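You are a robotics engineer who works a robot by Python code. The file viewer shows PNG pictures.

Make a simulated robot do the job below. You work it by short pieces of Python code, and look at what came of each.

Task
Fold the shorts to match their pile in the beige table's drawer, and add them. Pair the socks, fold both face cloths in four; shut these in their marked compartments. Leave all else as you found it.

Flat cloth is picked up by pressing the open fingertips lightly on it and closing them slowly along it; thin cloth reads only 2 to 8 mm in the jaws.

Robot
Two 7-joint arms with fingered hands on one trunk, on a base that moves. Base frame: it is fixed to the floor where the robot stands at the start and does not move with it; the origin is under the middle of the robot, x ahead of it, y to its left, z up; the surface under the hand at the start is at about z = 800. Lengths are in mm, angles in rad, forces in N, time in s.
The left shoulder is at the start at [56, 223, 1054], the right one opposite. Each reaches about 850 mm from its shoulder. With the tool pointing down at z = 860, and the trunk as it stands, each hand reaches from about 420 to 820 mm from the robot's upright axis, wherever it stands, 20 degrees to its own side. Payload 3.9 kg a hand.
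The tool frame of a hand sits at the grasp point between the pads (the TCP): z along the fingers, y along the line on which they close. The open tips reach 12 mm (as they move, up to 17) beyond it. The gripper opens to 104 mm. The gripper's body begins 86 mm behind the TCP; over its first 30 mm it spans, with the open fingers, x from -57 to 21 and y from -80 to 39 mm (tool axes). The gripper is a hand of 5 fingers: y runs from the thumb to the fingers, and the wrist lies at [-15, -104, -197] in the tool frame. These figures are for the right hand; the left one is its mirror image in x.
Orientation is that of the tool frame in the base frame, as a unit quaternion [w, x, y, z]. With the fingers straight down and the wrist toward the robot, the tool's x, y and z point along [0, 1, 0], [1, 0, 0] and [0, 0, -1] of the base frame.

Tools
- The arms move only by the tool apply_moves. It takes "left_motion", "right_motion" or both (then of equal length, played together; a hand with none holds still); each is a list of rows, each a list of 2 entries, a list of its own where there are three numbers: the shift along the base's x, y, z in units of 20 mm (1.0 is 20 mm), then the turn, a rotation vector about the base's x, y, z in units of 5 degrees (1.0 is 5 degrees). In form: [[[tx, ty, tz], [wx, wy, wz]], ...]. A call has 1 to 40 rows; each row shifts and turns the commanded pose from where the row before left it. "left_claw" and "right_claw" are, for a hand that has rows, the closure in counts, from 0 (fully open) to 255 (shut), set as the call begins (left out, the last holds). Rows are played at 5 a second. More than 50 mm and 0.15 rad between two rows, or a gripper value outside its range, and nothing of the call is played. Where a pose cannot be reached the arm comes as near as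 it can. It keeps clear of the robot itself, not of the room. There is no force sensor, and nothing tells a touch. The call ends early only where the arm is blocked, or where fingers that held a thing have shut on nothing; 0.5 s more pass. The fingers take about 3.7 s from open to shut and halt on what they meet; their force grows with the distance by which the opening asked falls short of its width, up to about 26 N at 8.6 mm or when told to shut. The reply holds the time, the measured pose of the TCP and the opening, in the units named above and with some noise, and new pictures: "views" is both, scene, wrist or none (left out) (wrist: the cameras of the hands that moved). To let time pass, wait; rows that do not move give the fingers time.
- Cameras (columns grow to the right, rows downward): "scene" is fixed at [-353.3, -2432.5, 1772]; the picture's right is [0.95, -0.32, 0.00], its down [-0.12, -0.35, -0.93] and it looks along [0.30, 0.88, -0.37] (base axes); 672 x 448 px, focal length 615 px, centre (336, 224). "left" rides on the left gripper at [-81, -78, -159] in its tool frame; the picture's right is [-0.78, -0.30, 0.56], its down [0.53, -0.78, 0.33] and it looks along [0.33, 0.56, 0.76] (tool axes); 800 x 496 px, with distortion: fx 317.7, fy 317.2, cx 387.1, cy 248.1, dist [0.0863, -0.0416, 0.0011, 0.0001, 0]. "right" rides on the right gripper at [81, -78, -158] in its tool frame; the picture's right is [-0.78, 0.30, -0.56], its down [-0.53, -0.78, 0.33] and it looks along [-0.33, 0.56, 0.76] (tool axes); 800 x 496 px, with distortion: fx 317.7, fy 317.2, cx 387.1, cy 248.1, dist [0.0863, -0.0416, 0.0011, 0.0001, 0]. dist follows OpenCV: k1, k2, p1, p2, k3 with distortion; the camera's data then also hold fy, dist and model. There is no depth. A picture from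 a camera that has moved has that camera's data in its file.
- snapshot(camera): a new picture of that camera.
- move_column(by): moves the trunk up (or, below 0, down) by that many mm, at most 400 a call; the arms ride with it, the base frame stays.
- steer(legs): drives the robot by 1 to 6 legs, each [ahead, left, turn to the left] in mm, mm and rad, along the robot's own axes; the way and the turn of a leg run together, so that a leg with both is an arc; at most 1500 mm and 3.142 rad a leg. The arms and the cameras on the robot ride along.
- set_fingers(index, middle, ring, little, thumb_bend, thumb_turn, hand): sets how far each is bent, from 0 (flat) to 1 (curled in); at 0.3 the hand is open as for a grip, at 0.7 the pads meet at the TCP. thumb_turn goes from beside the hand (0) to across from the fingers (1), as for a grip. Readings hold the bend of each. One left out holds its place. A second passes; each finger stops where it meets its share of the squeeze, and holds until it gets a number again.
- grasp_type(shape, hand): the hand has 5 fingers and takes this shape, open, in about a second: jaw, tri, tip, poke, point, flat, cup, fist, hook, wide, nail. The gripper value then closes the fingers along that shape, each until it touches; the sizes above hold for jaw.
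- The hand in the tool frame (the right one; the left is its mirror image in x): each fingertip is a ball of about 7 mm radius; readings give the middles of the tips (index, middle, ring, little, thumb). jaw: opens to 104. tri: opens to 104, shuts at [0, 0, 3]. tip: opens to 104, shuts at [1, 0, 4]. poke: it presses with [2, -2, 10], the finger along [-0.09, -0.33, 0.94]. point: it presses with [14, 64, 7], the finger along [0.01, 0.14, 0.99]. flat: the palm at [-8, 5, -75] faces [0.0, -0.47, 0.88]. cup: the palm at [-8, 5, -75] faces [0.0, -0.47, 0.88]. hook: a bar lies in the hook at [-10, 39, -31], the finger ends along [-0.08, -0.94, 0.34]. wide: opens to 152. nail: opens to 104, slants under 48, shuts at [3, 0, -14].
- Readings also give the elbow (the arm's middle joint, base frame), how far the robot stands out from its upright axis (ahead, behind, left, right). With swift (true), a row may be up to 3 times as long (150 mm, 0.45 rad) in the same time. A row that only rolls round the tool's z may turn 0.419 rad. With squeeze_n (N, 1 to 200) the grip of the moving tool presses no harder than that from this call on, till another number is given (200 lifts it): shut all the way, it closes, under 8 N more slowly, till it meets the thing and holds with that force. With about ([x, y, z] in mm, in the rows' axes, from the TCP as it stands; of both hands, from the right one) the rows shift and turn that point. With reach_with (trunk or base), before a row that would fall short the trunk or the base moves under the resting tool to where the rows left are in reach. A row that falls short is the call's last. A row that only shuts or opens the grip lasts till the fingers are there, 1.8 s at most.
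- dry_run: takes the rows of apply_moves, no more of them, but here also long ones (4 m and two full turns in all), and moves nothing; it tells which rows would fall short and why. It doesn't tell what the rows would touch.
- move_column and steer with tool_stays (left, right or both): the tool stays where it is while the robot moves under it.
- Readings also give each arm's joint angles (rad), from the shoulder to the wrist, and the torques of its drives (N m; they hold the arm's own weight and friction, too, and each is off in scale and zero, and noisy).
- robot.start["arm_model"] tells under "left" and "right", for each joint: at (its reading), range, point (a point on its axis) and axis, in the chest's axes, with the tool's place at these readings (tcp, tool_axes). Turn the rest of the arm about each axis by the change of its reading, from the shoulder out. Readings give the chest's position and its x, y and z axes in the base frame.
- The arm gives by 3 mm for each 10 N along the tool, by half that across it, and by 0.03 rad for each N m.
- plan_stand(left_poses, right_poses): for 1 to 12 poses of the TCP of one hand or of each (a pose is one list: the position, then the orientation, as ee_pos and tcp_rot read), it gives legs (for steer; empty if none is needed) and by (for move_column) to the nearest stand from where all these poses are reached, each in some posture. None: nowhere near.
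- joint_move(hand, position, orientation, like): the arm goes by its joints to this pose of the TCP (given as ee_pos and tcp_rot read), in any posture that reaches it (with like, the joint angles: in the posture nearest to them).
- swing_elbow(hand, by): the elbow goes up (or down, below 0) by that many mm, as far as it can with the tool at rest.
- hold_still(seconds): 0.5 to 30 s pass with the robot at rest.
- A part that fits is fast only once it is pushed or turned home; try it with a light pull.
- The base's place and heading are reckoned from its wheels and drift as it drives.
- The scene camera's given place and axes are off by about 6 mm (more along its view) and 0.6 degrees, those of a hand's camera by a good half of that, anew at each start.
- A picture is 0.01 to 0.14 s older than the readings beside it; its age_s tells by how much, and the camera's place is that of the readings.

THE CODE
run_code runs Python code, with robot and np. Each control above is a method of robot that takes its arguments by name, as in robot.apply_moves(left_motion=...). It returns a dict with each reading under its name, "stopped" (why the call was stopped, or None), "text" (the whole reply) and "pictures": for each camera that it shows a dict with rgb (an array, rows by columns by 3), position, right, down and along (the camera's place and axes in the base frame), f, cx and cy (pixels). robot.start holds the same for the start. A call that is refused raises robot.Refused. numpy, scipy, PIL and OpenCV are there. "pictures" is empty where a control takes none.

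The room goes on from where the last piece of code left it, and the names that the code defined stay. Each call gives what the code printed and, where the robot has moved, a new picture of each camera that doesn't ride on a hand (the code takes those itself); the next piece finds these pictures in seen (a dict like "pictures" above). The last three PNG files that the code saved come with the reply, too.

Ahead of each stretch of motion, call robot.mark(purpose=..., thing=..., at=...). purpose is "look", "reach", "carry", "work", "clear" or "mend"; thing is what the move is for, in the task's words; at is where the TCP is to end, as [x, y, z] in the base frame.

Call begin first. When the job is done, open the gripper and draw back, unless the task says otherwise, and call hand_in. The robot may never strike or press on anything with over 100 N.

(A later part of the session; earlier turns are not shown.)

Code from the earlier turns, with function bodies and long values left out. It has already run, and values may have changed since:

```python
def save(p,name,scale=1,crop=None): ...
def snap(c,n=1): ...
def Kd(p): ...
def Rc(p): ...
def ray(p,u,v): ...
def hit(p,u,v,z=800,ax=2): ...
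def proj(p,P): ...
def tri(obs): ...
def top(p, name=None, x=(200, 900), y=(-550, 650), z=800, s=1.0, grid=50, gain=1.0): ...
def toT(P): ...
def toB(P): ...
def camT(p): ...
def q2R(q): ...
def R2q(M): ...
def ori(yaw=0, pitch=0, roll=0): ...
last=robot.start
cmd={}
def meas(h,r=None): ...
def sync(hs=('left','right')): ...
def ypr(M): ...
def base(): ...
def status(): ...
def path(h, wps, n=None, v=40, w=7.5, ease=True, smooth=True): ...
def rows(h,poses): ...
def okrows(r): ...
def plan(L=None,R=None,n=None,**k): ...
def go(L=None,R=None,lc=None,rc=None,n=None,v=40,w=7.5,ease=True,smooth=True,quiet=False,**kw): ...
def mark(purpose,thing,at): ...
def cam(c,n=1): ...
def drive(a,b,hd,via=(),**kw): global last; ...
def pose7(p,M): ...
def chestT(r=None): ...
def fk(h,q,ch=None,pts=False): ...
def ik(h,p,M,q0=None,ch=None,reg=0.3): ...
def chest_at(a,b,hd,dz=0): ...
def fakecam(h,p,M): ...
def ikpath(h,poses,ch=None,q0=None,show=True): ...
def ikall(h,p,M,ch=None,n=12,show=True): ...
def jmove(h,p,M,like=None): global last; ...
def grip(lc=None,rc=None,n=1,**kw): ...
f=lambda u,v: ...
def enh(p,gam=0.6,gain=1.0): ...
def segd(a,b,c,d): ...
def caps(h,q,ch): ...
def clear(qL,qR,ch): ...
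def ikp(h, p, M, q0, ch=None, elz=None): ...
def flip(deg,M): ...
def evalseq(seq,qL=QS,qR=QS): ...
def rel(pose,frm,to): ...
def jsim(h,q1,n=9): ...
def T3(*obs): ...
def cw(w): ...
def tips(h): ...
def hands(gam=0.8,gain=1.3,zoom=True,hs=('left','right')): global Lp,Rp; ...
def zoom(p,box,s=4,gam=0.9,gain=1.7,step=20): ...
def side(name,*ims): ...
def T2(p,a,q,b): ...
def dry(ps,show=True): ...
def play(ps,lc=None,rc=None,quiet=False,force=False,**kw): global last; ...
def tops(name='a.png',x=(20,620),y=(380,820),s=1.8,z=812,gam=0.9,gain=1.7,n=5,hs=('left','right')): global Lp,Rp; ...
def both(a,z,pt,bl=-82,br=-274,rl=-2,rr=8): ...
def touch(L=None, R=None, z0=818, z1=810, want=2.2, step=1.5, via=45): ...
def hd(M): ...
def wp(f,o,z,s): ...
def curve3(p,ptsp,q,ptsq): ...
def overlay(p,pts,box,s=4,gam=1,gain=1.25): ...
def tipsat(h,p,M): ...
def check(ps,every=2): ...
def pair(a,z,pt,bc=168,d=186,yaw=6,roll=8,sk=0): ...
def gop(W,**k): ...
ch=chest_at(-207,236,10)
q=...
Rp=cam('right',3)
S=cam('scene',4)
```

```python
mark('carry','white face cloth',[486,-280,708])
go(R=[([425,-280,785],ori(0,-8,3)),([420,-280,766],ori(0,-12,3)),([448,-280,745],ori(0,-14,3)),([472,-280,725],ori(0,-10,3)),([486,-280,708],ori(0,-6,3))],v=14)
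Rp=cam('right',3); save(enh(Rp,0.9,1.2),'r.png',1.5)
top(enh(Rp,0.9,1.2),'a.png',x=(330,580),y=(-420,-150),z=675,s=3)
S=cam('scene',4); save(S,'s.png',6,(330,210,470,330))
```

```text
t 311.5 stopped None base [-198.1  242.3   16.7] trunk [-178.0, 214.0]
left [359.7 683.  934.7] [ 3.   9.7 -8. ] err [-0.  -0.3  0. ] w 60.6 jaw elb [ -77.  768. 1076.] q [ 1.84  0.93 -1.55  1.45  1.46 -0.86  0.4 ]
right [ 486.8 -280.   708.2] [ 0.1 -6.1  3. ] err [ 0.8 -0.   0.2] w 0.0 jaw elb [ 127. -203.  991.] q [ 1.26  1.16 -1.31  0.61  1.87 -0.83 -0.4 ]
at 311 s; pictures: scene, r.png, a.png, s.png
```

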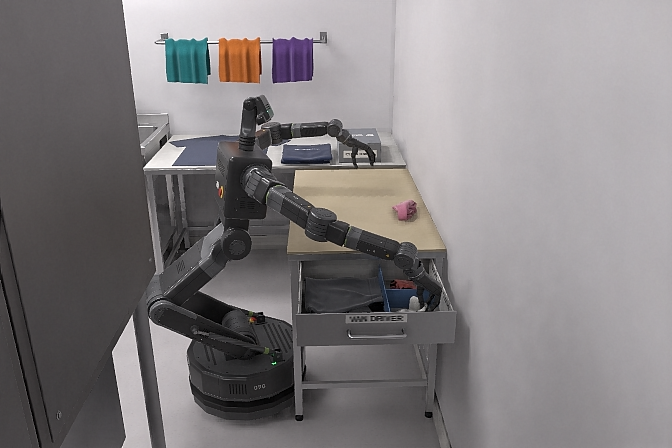

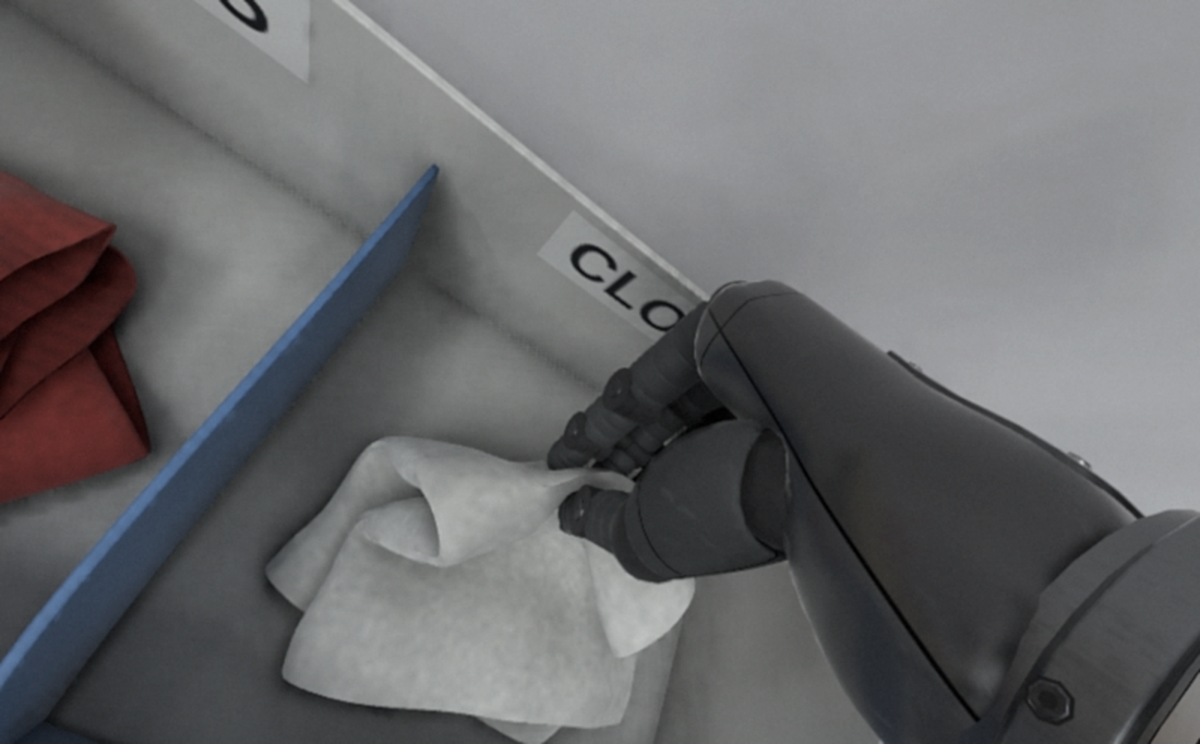

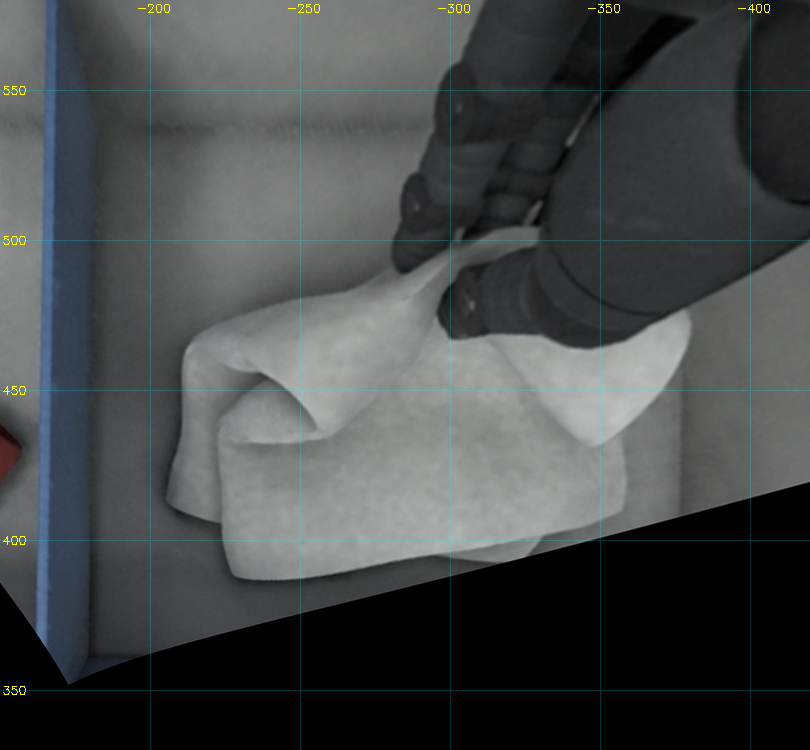

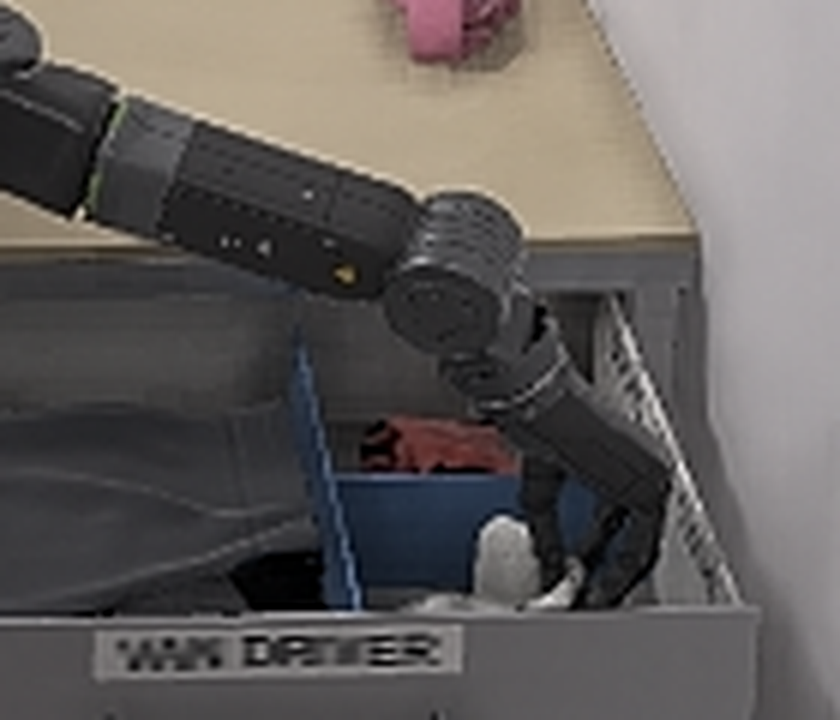

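```python
mark('carry','white face cloth',[497,-282,700])
go(R=[([497,-282,700],ori(0,-1,3))],v=8,quiet=True)
mark('clear','white face cloth',[480,-285,775])
go(R=[([499,-282,702],ori(0,2,3))],rc=cw(36),n=5,quiet=True)
go(R=[([499,-282,735],ori(0,2,3)),([475,-290,775],ori(0,0,3))],v=20)
Rp=cam('right',3); save(enh(Rp,0.9,1.2),'r.png',1.5)
top(enh(Rp,0.9,1.2),'a.png',x=(330,580),y=(-420,-150),z=675,s=3)
S=cam('scene',4); save(S,'s.png',6,(330,210,470,330))
```

```text
t 316.0 stopped None base [-198.1  242.3   16.7] trunk [-178.0, 214.0]
left [359.7 683.  934.7] [ 3.   9.7 -8. ] err [-0.  -0.3  0. ] w 60.6 jaw elb [ -77.  768. 1076.] q [ 1.84  0.93 -1.55  1.44  1.47 -0.86  0.4 ]
right [ 475.6 -290.7  774.8] [-0.1  0.3  3.2] err [ 0.6 -0.7 -0.2] w 35.9 jaw elb [  79. -243. 1025.] q [ 1.32  1.37 -1.33  0.92  1.83 -0.76 -0.27]
at 316 s; pictures: scene, r.png, a.png, s.png
```

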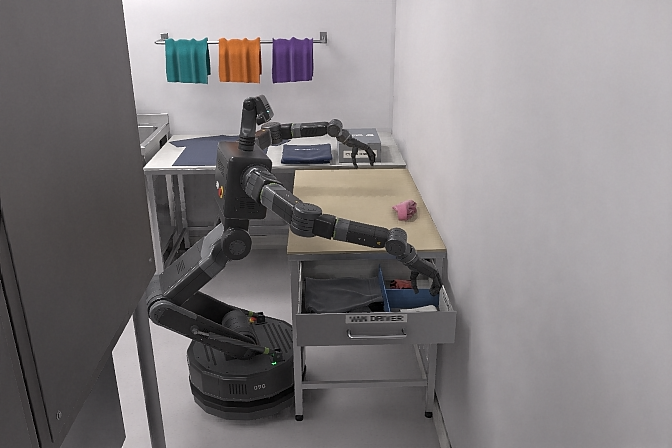

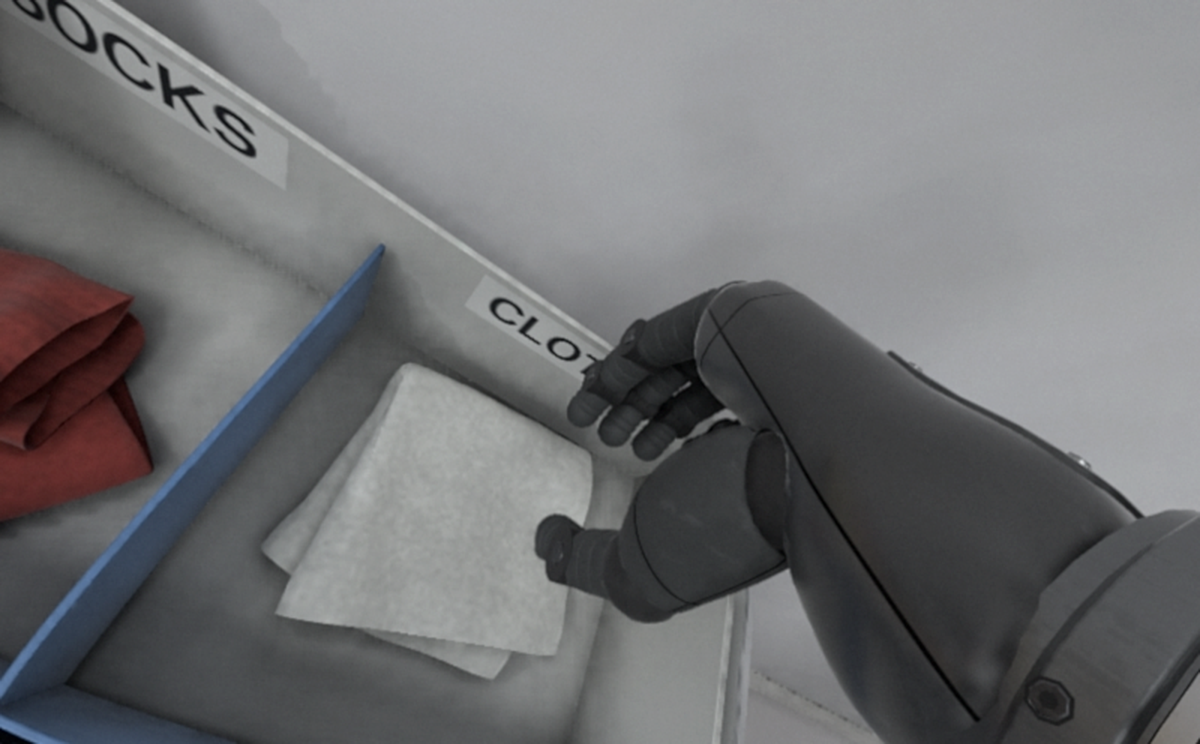

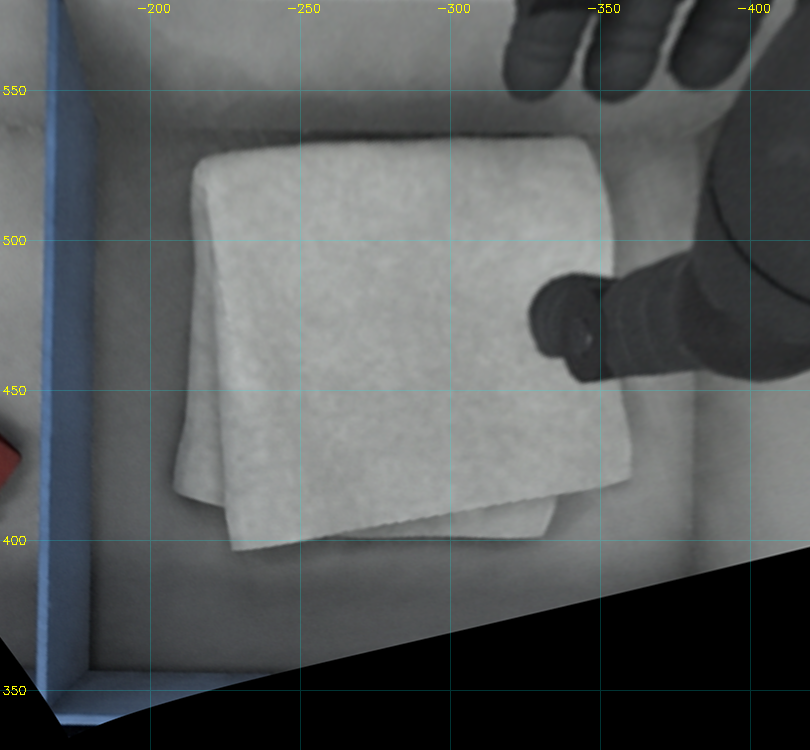

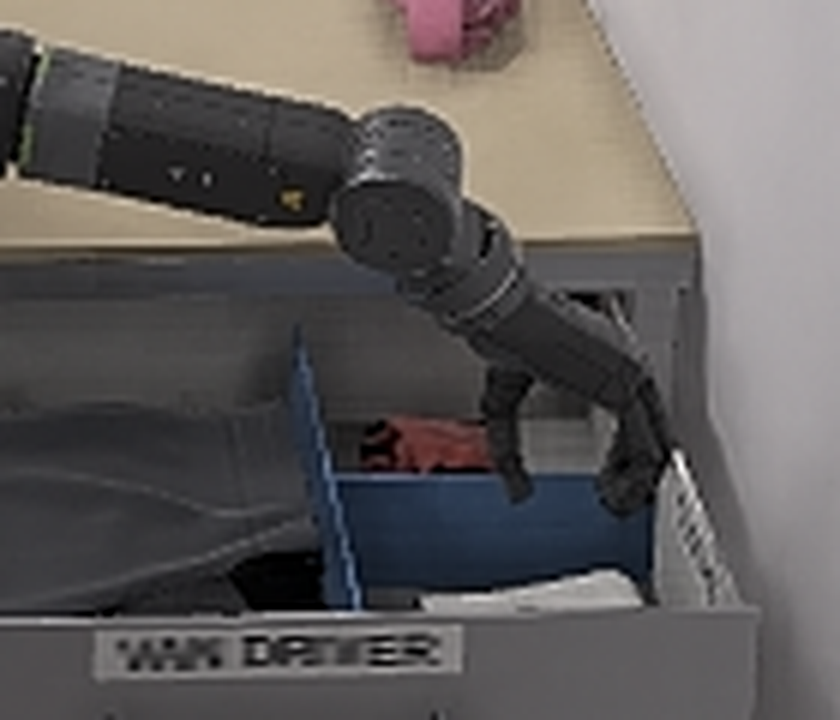

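```python
W0=Rp
mark('work','white face cloth',[430,-234,683])
go(R=[([432,-262,715],ori(0,-2,0)),([424,-254,683],ori(0,-2,0))],rc=cw(14),v=16,quiet=True)
R1=cam('right',2); print(meas('right')[0]-cmd['right'][0], tips('right').round(1))
go(R=[([429,-234,683],ori(-8,-2,0))],v=5)
Rp=cam('right',3); side('r.png',np.asarray(enh(R1,0.9,1.2)['rgb']),np.asarray(enh(Rp,0.9,1.2)['rgb']))
side('a.png',top(enh(R1,0.9,1.2),None,x=(330,580),y=(-420,-150),z=675,s=3),top(enh(Rp,0.9,1.2),None,x=(330,580),y=(-420,-150),z=675,s=3))
```

```text
[0.66955068 0.20162978 0.4       ] [[ 438.9 -248.   678.7]
 [ 439.3 -264.9  679.7]
 [ 440.7 -281.3  683.3]
 [ 440.7 -296.1  694.9]
 [ 409.7 -253.9  680.1]]
t 319.9 stopped None base [-198.1  242.3   16.7] trunk [-178.0, 214.0]
left [359.7 683.  934.7] [ 3.   9.7 -8. ] err [-0.  -0.3  0. ] w 60.6 jaw elb [ -77.  768. 1076.] q [ 1.84  0.93 -1.55  1.44  1.46 -0.86  0.4 ]
right [ 429.  -233.5  682.8] [-8.  -2.1  0.1] err [-0.   0.5 -0.2] w 12.7 jaw elb [  58. -253. 1020.] q [ 1.16  1.43 -1.46  1.31  1.31 -0.53  0.51]
at 320 s; pictures: scene, r.png, a.png
```

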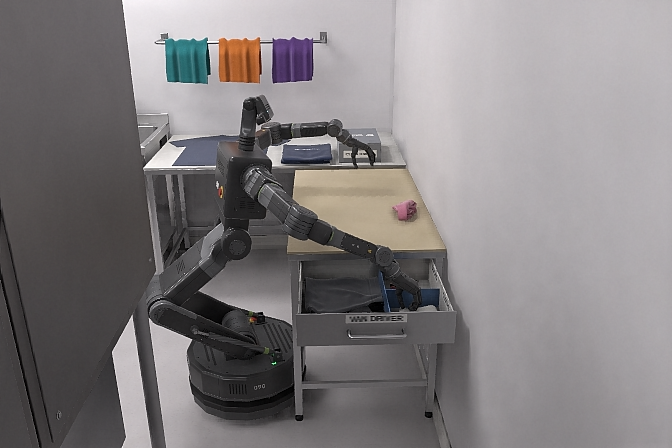

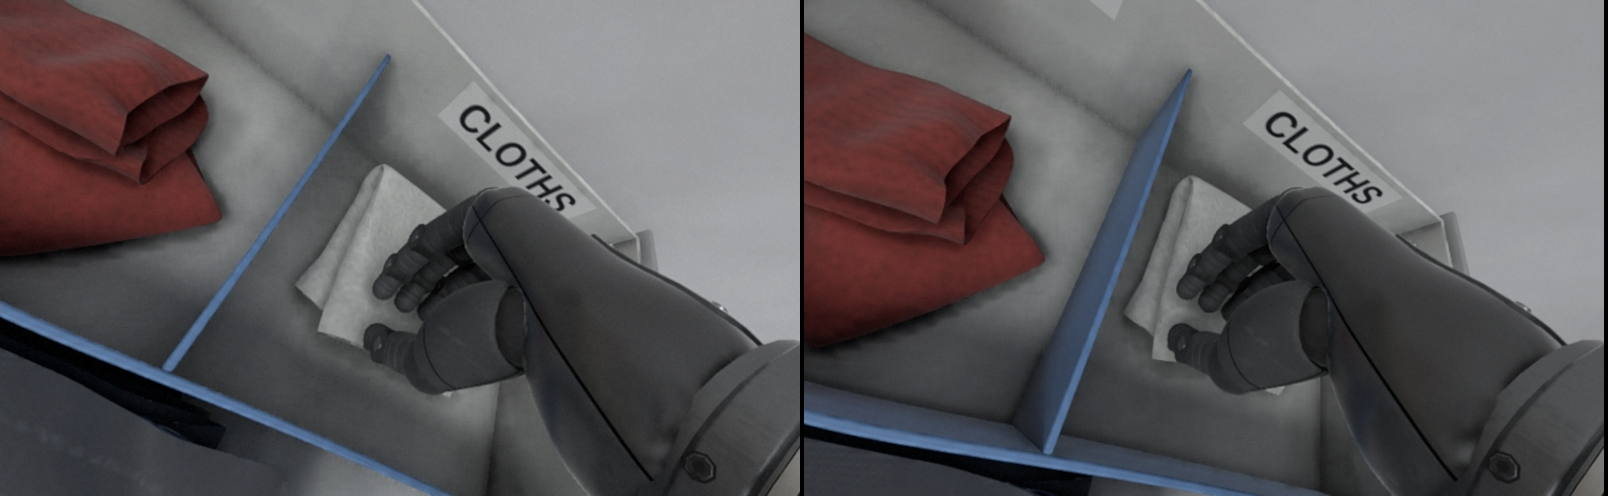

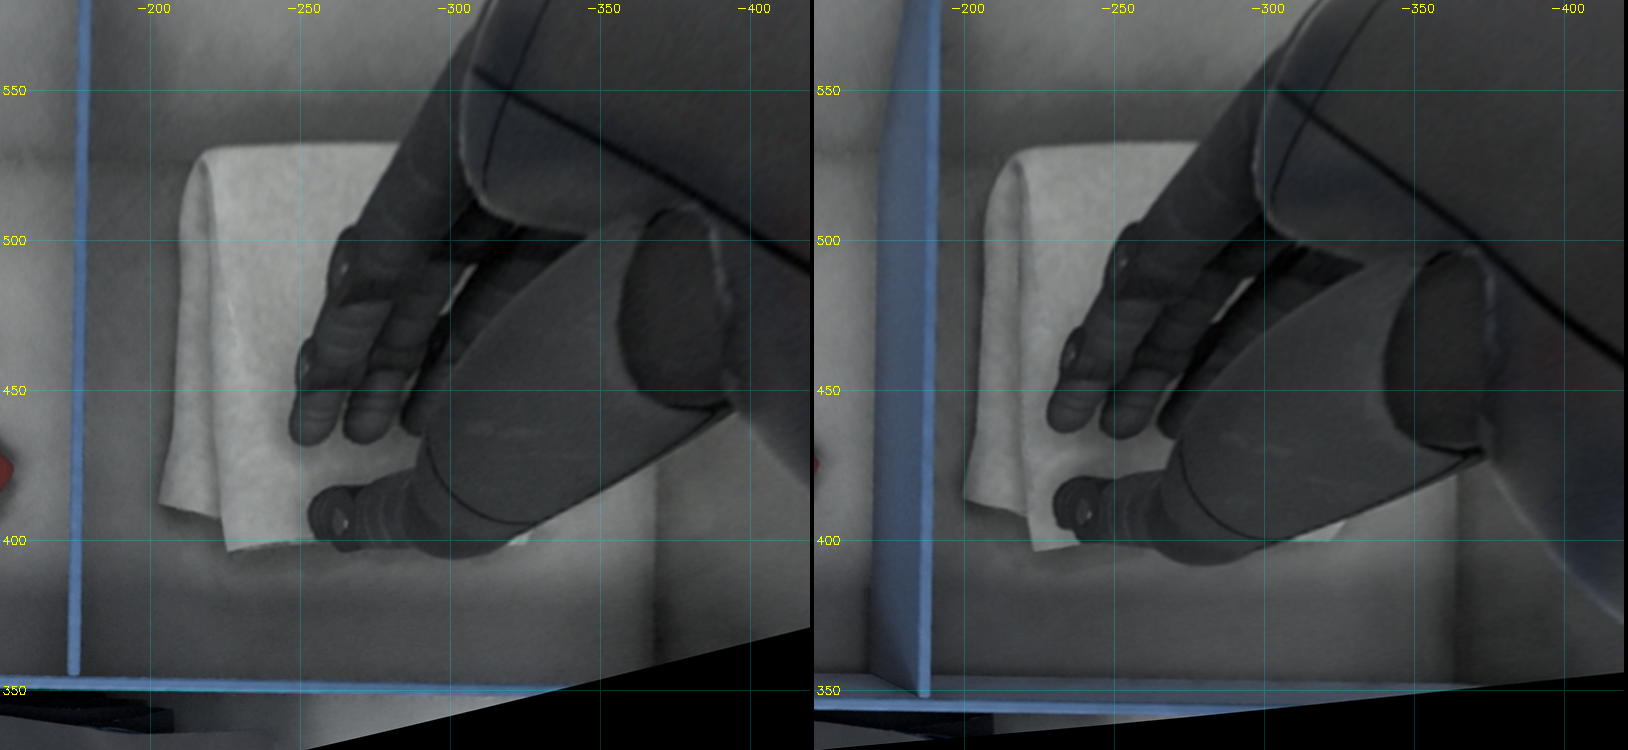

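```python
mark('work','white face cloth',[432,-224,680])
go(R=[([429,-236,680],ori(-8,-2,0))],n=2,quiet=True); print(meas('right')[0]-cmd['right'][0])
go(R=[([432,-224,680],ori(-12,-2,0))],v=4)
R1=Rp
Rp=cam('right',3); save(enh(Rp,0.9,1.2),'r.png',1.5)
side('a.png',top(enh(R1,0.9,1.2),None,x=(330,580),y=(-420,-150),z=672,s=3),top(enh(Rp,0.9,1.2),None,x=(330,580),y=(-420,-150),z=672,s=3))
```

```text
[-0.1114327   0.29720656 -0.2       ]
t 322.0 stopped None base [-198.1  242.3   16.7] trunk [-178.0, 214.0]
left [359.7 683.  934.8] [ 3.   9.7 -8. ] err [-0.  -0.3  0.1] w 60.6 jaw elb [ -77.  768. 1076.] q [ 1.84  0.93 -1.55  1.45  1.46 -0.86  0.4 ]
right [ 432.  -224.   680.1] [-12.1  -2.1   0.2] err [0.  0.  0.1] w 12.7 jaw elb [  62. -251. 1017.] q [ 1.15  1.41 -1.45  1.33  1.18 -0.58  0.69]
at 322 s; pictures: scene, r.png, a.png
```

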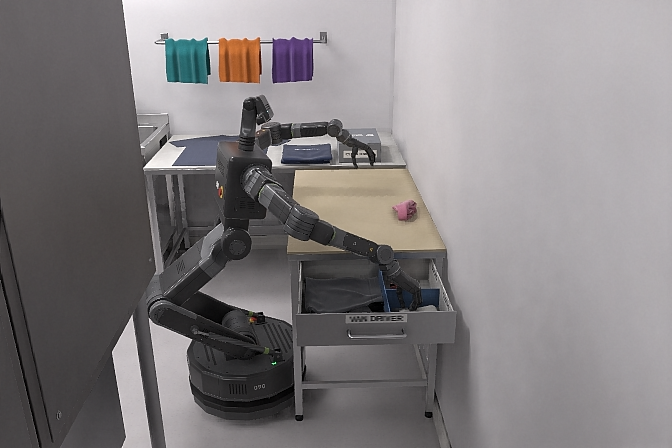

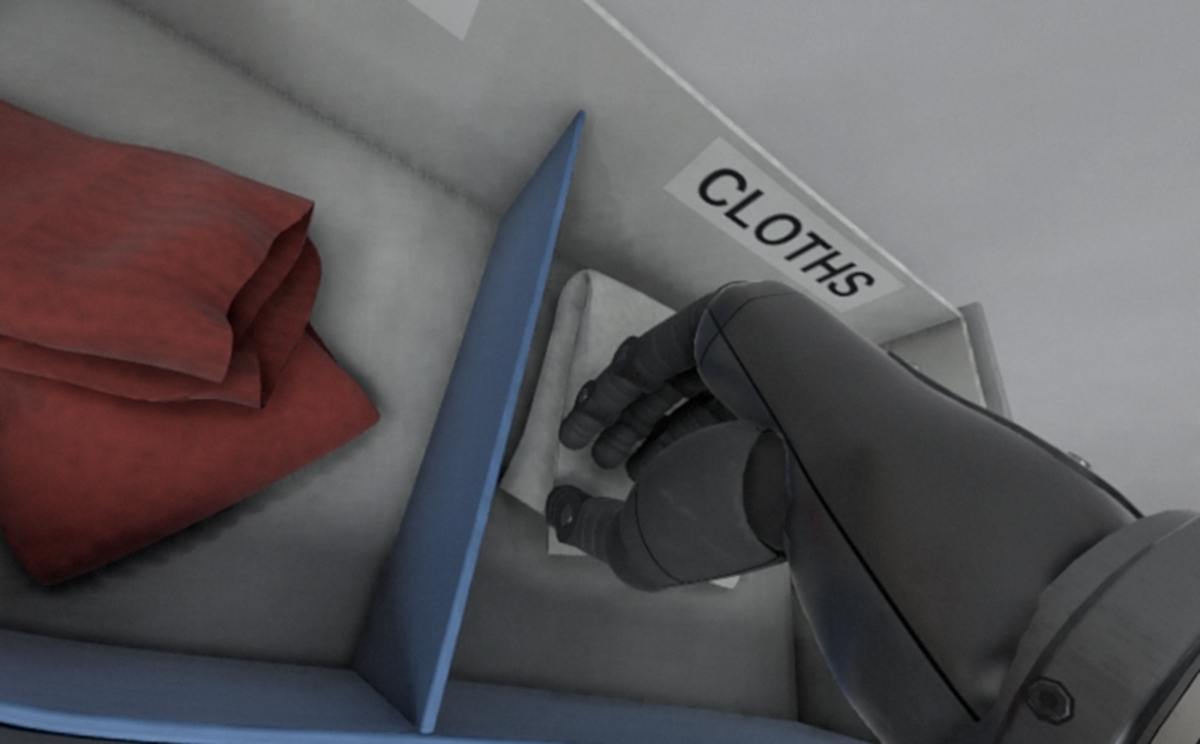

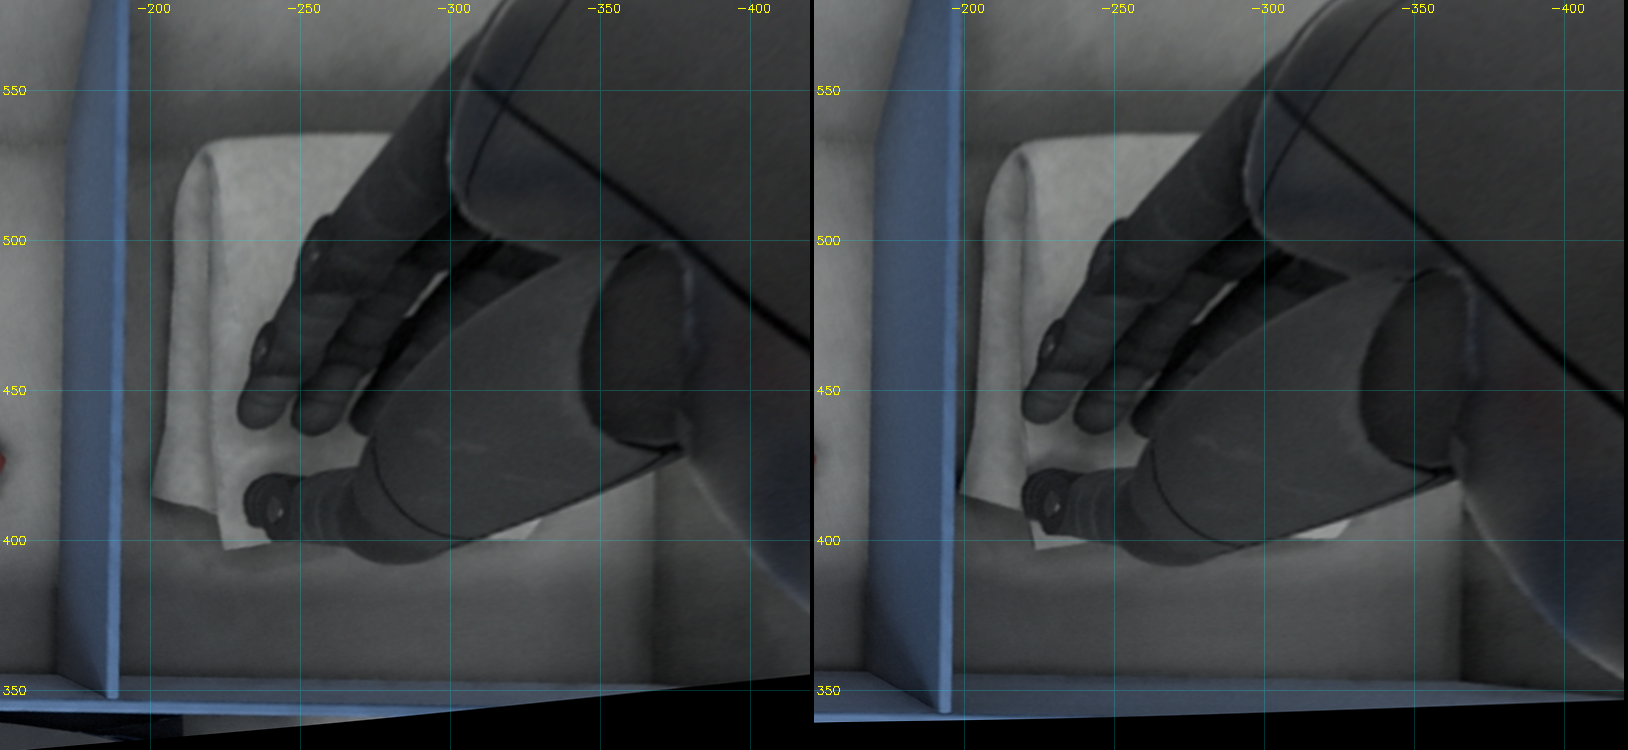

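```python
s=1/1.5
print('top near corner',T2(W0,(277*s,614*s),Rp,(548*s,553*s)))
print('low near corner',T2(W0,(262*s,547*s),Rp,(500*s,485*s)))
print('low far corner',T2(W0,(494*s,679*s),Rp,(735*s,588*s)))
print('fold near',T2(W0,(408*s,364*s),Rp,(587*s,270*s)))
print('floor corner',T2(W0,(66*s,686*s),Rp,(422*s,681*s)))
print(tips('right').round(1))
save(enh(Rp,0.8,1.3),'r.png',5,(300,230,520,410))
```

```text
top near corner (array([ 397.2, -228.8,  663.3]), np.float64(1.2))
low near corner (array([ 419.8, -207.3,  651.4]), np.float64(1.9))
low far corner (array([ 402.1, -337.2,  662. ]), np.float64(0.4))
fold near (array([ 525.4, -216.6,  676.9]), np.float64(1.3))
floor corner (array([ 357.7, -182.6,  689.1]), np.float64(2.0))
[[ 447.2 -221.2  675.4]
 [ 444.  -237.8  676.3]
 [ 441.9 -254.2  679.8]
 [ 438.9 -268.8  691.4]
 [ 417.4 -220.9  676.9]]
at 322 s; pictures: r.png
```

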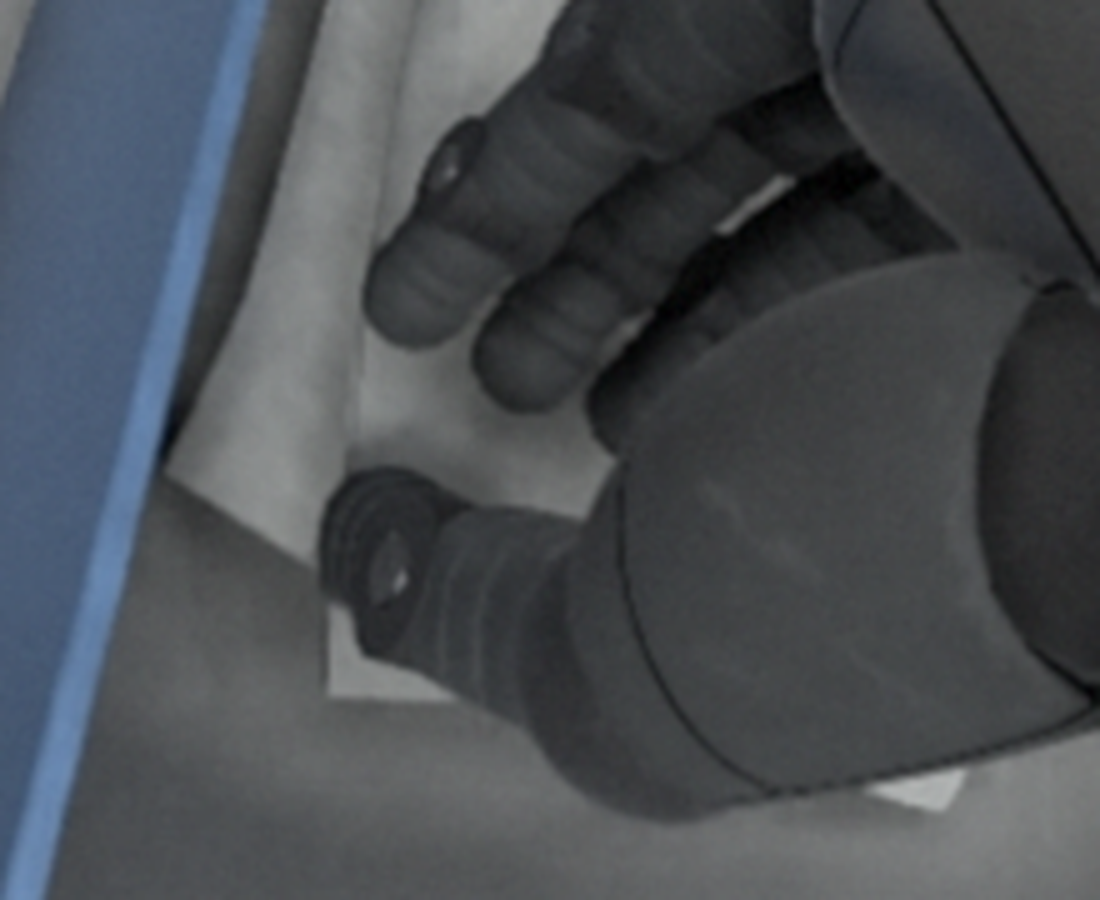

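```python
mark('work','white face cloth',[425,-252,671])
go(R=[([426,-250,679],ori(-3,-1,0)),([425,-252,673],ori(-2,0,0))],v=10,quiet=True)
for z in (673,671,669,667):
    if z!=673: go(R=[([425,-252,z],ori(-2,0,0))],n=1,quiet=True)
    e=(meas('right')[0]-cmd['right'][0]); print(z,e.round(1),tips('right')[:,2].round(1))
    if e[2]>0.7: break
R1=cam('right',3); save(enh(R1,0.8,1.3),'r.png',4,(260,180,540,430))
```

```text
673 [ 0.5 -0.3  0.4] [669.1 670.1 673.7 685.4 669.7]
671 [ 0.1 -0.2 -0. ] [666.7 667.9 671.3 683.  667.3]
669 [0.  0.2 1. ] [665.8 666.  670.4 682.  666.2]
at 325 s; pictures: scene, r.png
```

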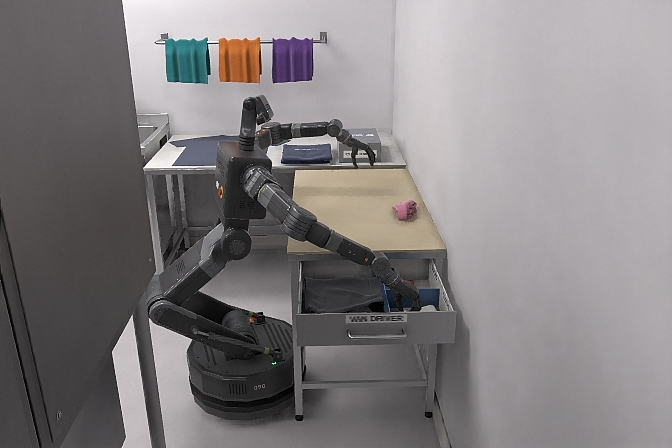

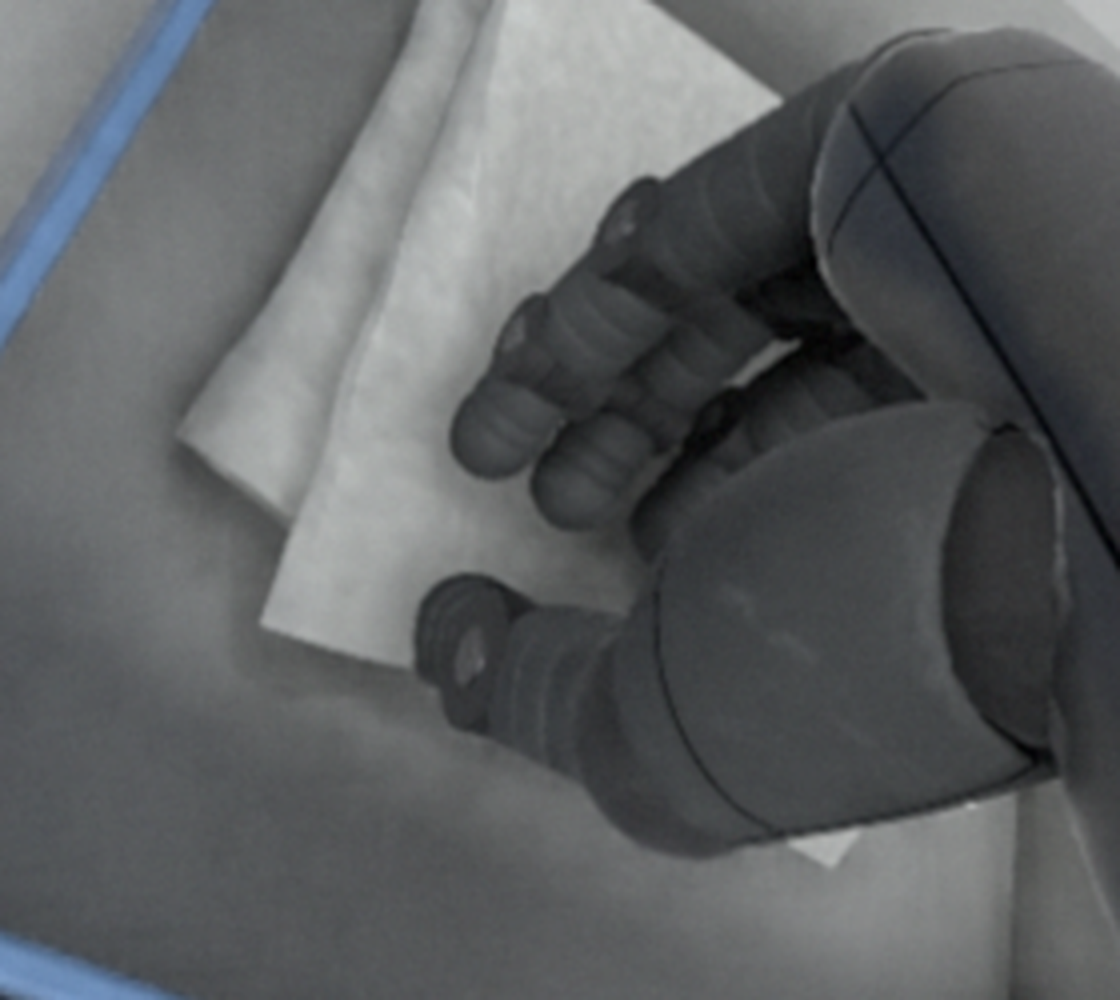

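```python
mark('work','white face cloth',[429,-238,670])
go(R=[([429,-238,670],ori(-8,0,0))],v=4)
Rp=cam('right',3); save(enh(Rp,0.8,1.3),'r.png',4,(260,180,540,430))
side('a.png',top(enh(R1,0.9,1.2),None,x=(330,580),y=(-420,-150),z=660,s=3),top(enh(Rp,0.9,1.2),None,x=(330,580),y=(-420,-150),z=660,s=3))
```

```text
t 326.6 stopped None base [-198.1  242.3   16.7] trunk [-178.0, 214.0]
left [359.7 683.  934.7] [ 3.   9.7 -8. ] err [-0.  -0.3  0. ] w 60.6 jaw elb [ -77.  767. 1076.] q [ 1.84  0.93 -1.55  1.44  1.47 -0.86  0.4 ]
right [ 429.7 -237.7  670.9] [-7.9 -0.   0. ] err [0.7 0.3 0.9] w 14.3 jaw elb [  58. -253. 1016.] q [ 1.11  1.43 -1.46  1.3   1.26 -0.46  0.55]
at 327 s; pictures: scene, r.png, a.png
```

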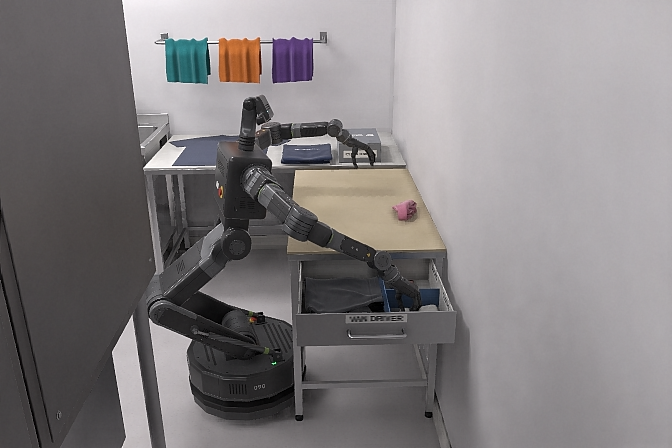

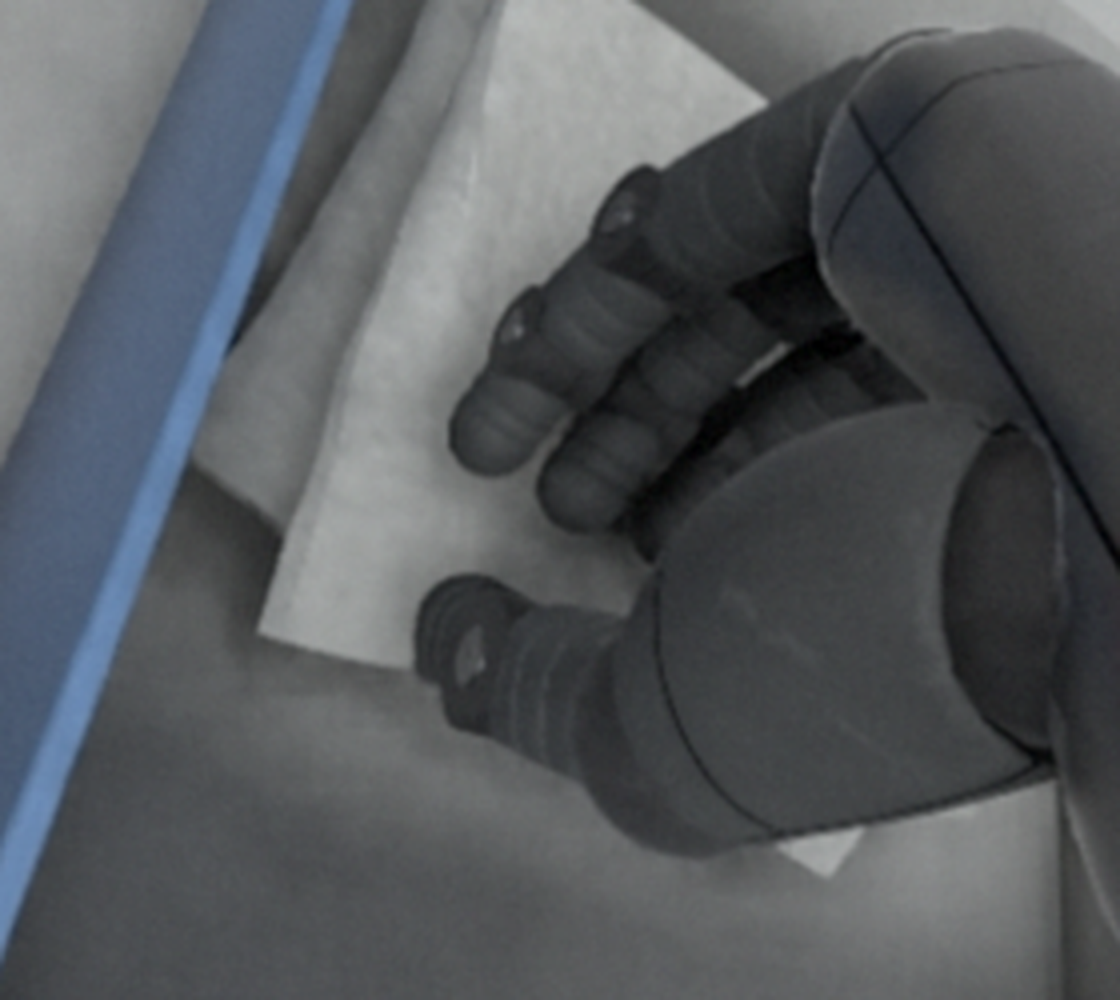

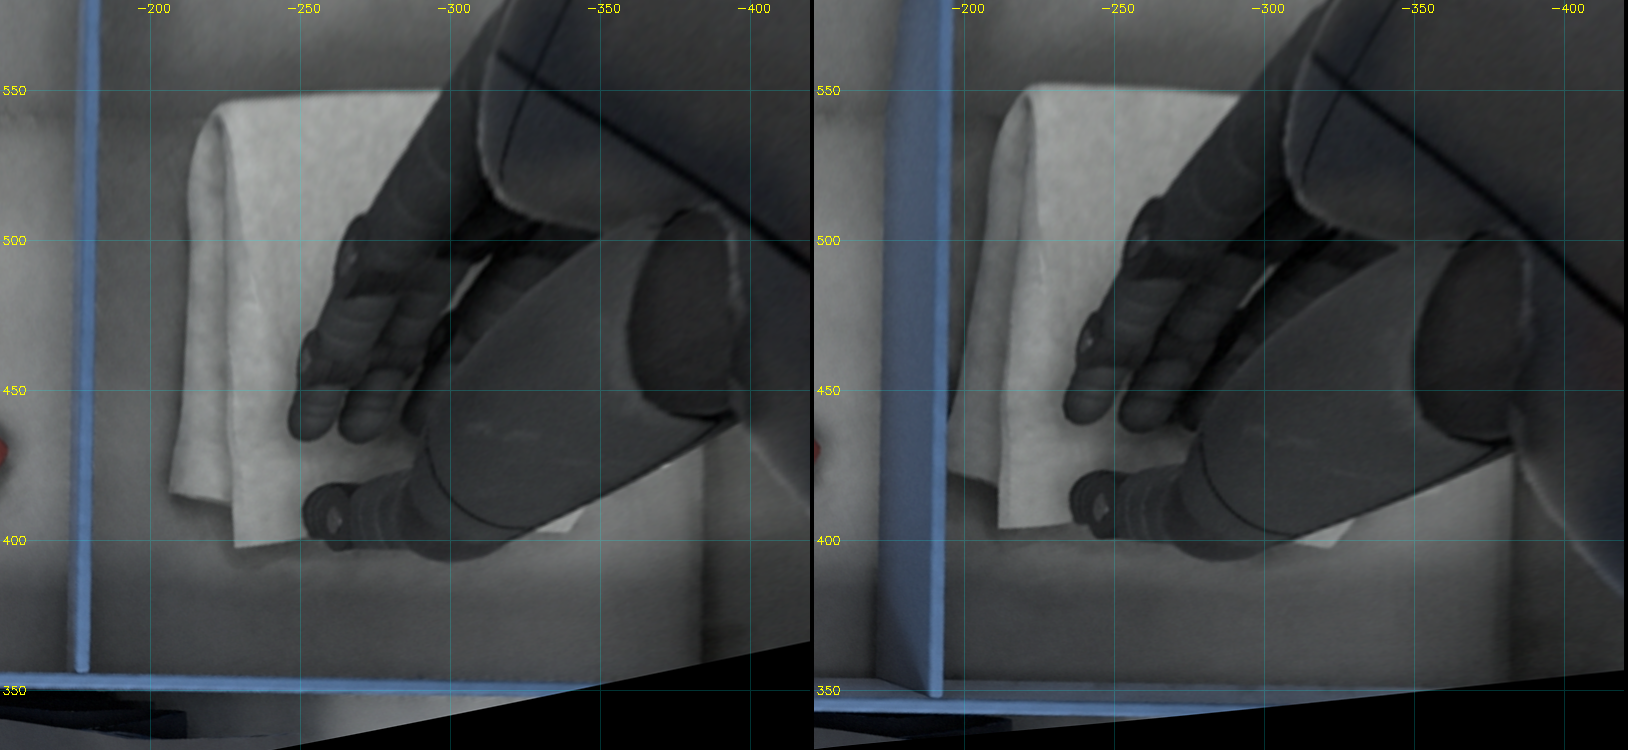

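```python
mark('clear','white face cloth',[440,-262,790])
go(R=[([430,-238,700],ori(-6,0,0)),([440,-262,790],ori(0,-3,3))],v=30,rc=cw(14),quiet=True)
W1=cam('right',3); top(enh(W1,0.9,1.2),'a.png',x=(330,580),y=(-420,-150),z=663,s=3)
mark('reach','pink face cloth',[400,230,930])
ps=plan(R=[([430,-200,880],ori(5,5,3)),([410,20,930],ori(15,12,3)),([400,230,930],ori(25,18,3))],v=42); check(ps)
play(ps,rc=cw(50))
Lp=cam('left',4); Rp=cam('right',4); PK2,PK3=Lp,Rp
save(enh(Lp,0.8,1.3),'l.png',1.6); save(enh(Rp,0.8,1.3),'r.png',1.6)
```

```text
min clearance (325, 'cam', 'cam')
t 332.7 stopped None base [-198.1  242.3   16.7] trunk [-178.0, 214.0]
left [359.4 684.1 934.5] [ 2.9  9.7 -8.1] err [-0.3  0.8 -0.2] w 60.6 jaw elb [ -77.  768. 1076.] q [ 1.84  0.93 -1.55  1.45  1.46 -0.87  0.4 ]
right [400.3 230.2 930.2] [24.8 17.9  2.8] err [0.3 0.2 0.2] w 47.8 jaw elb [ 185. -141. 1008.] q [ 1.48  0.92 -1.15  2.04  0.78 -1.22  1.  ]
at 333 s; pictures: scene, a.png, l.png, r.png
```

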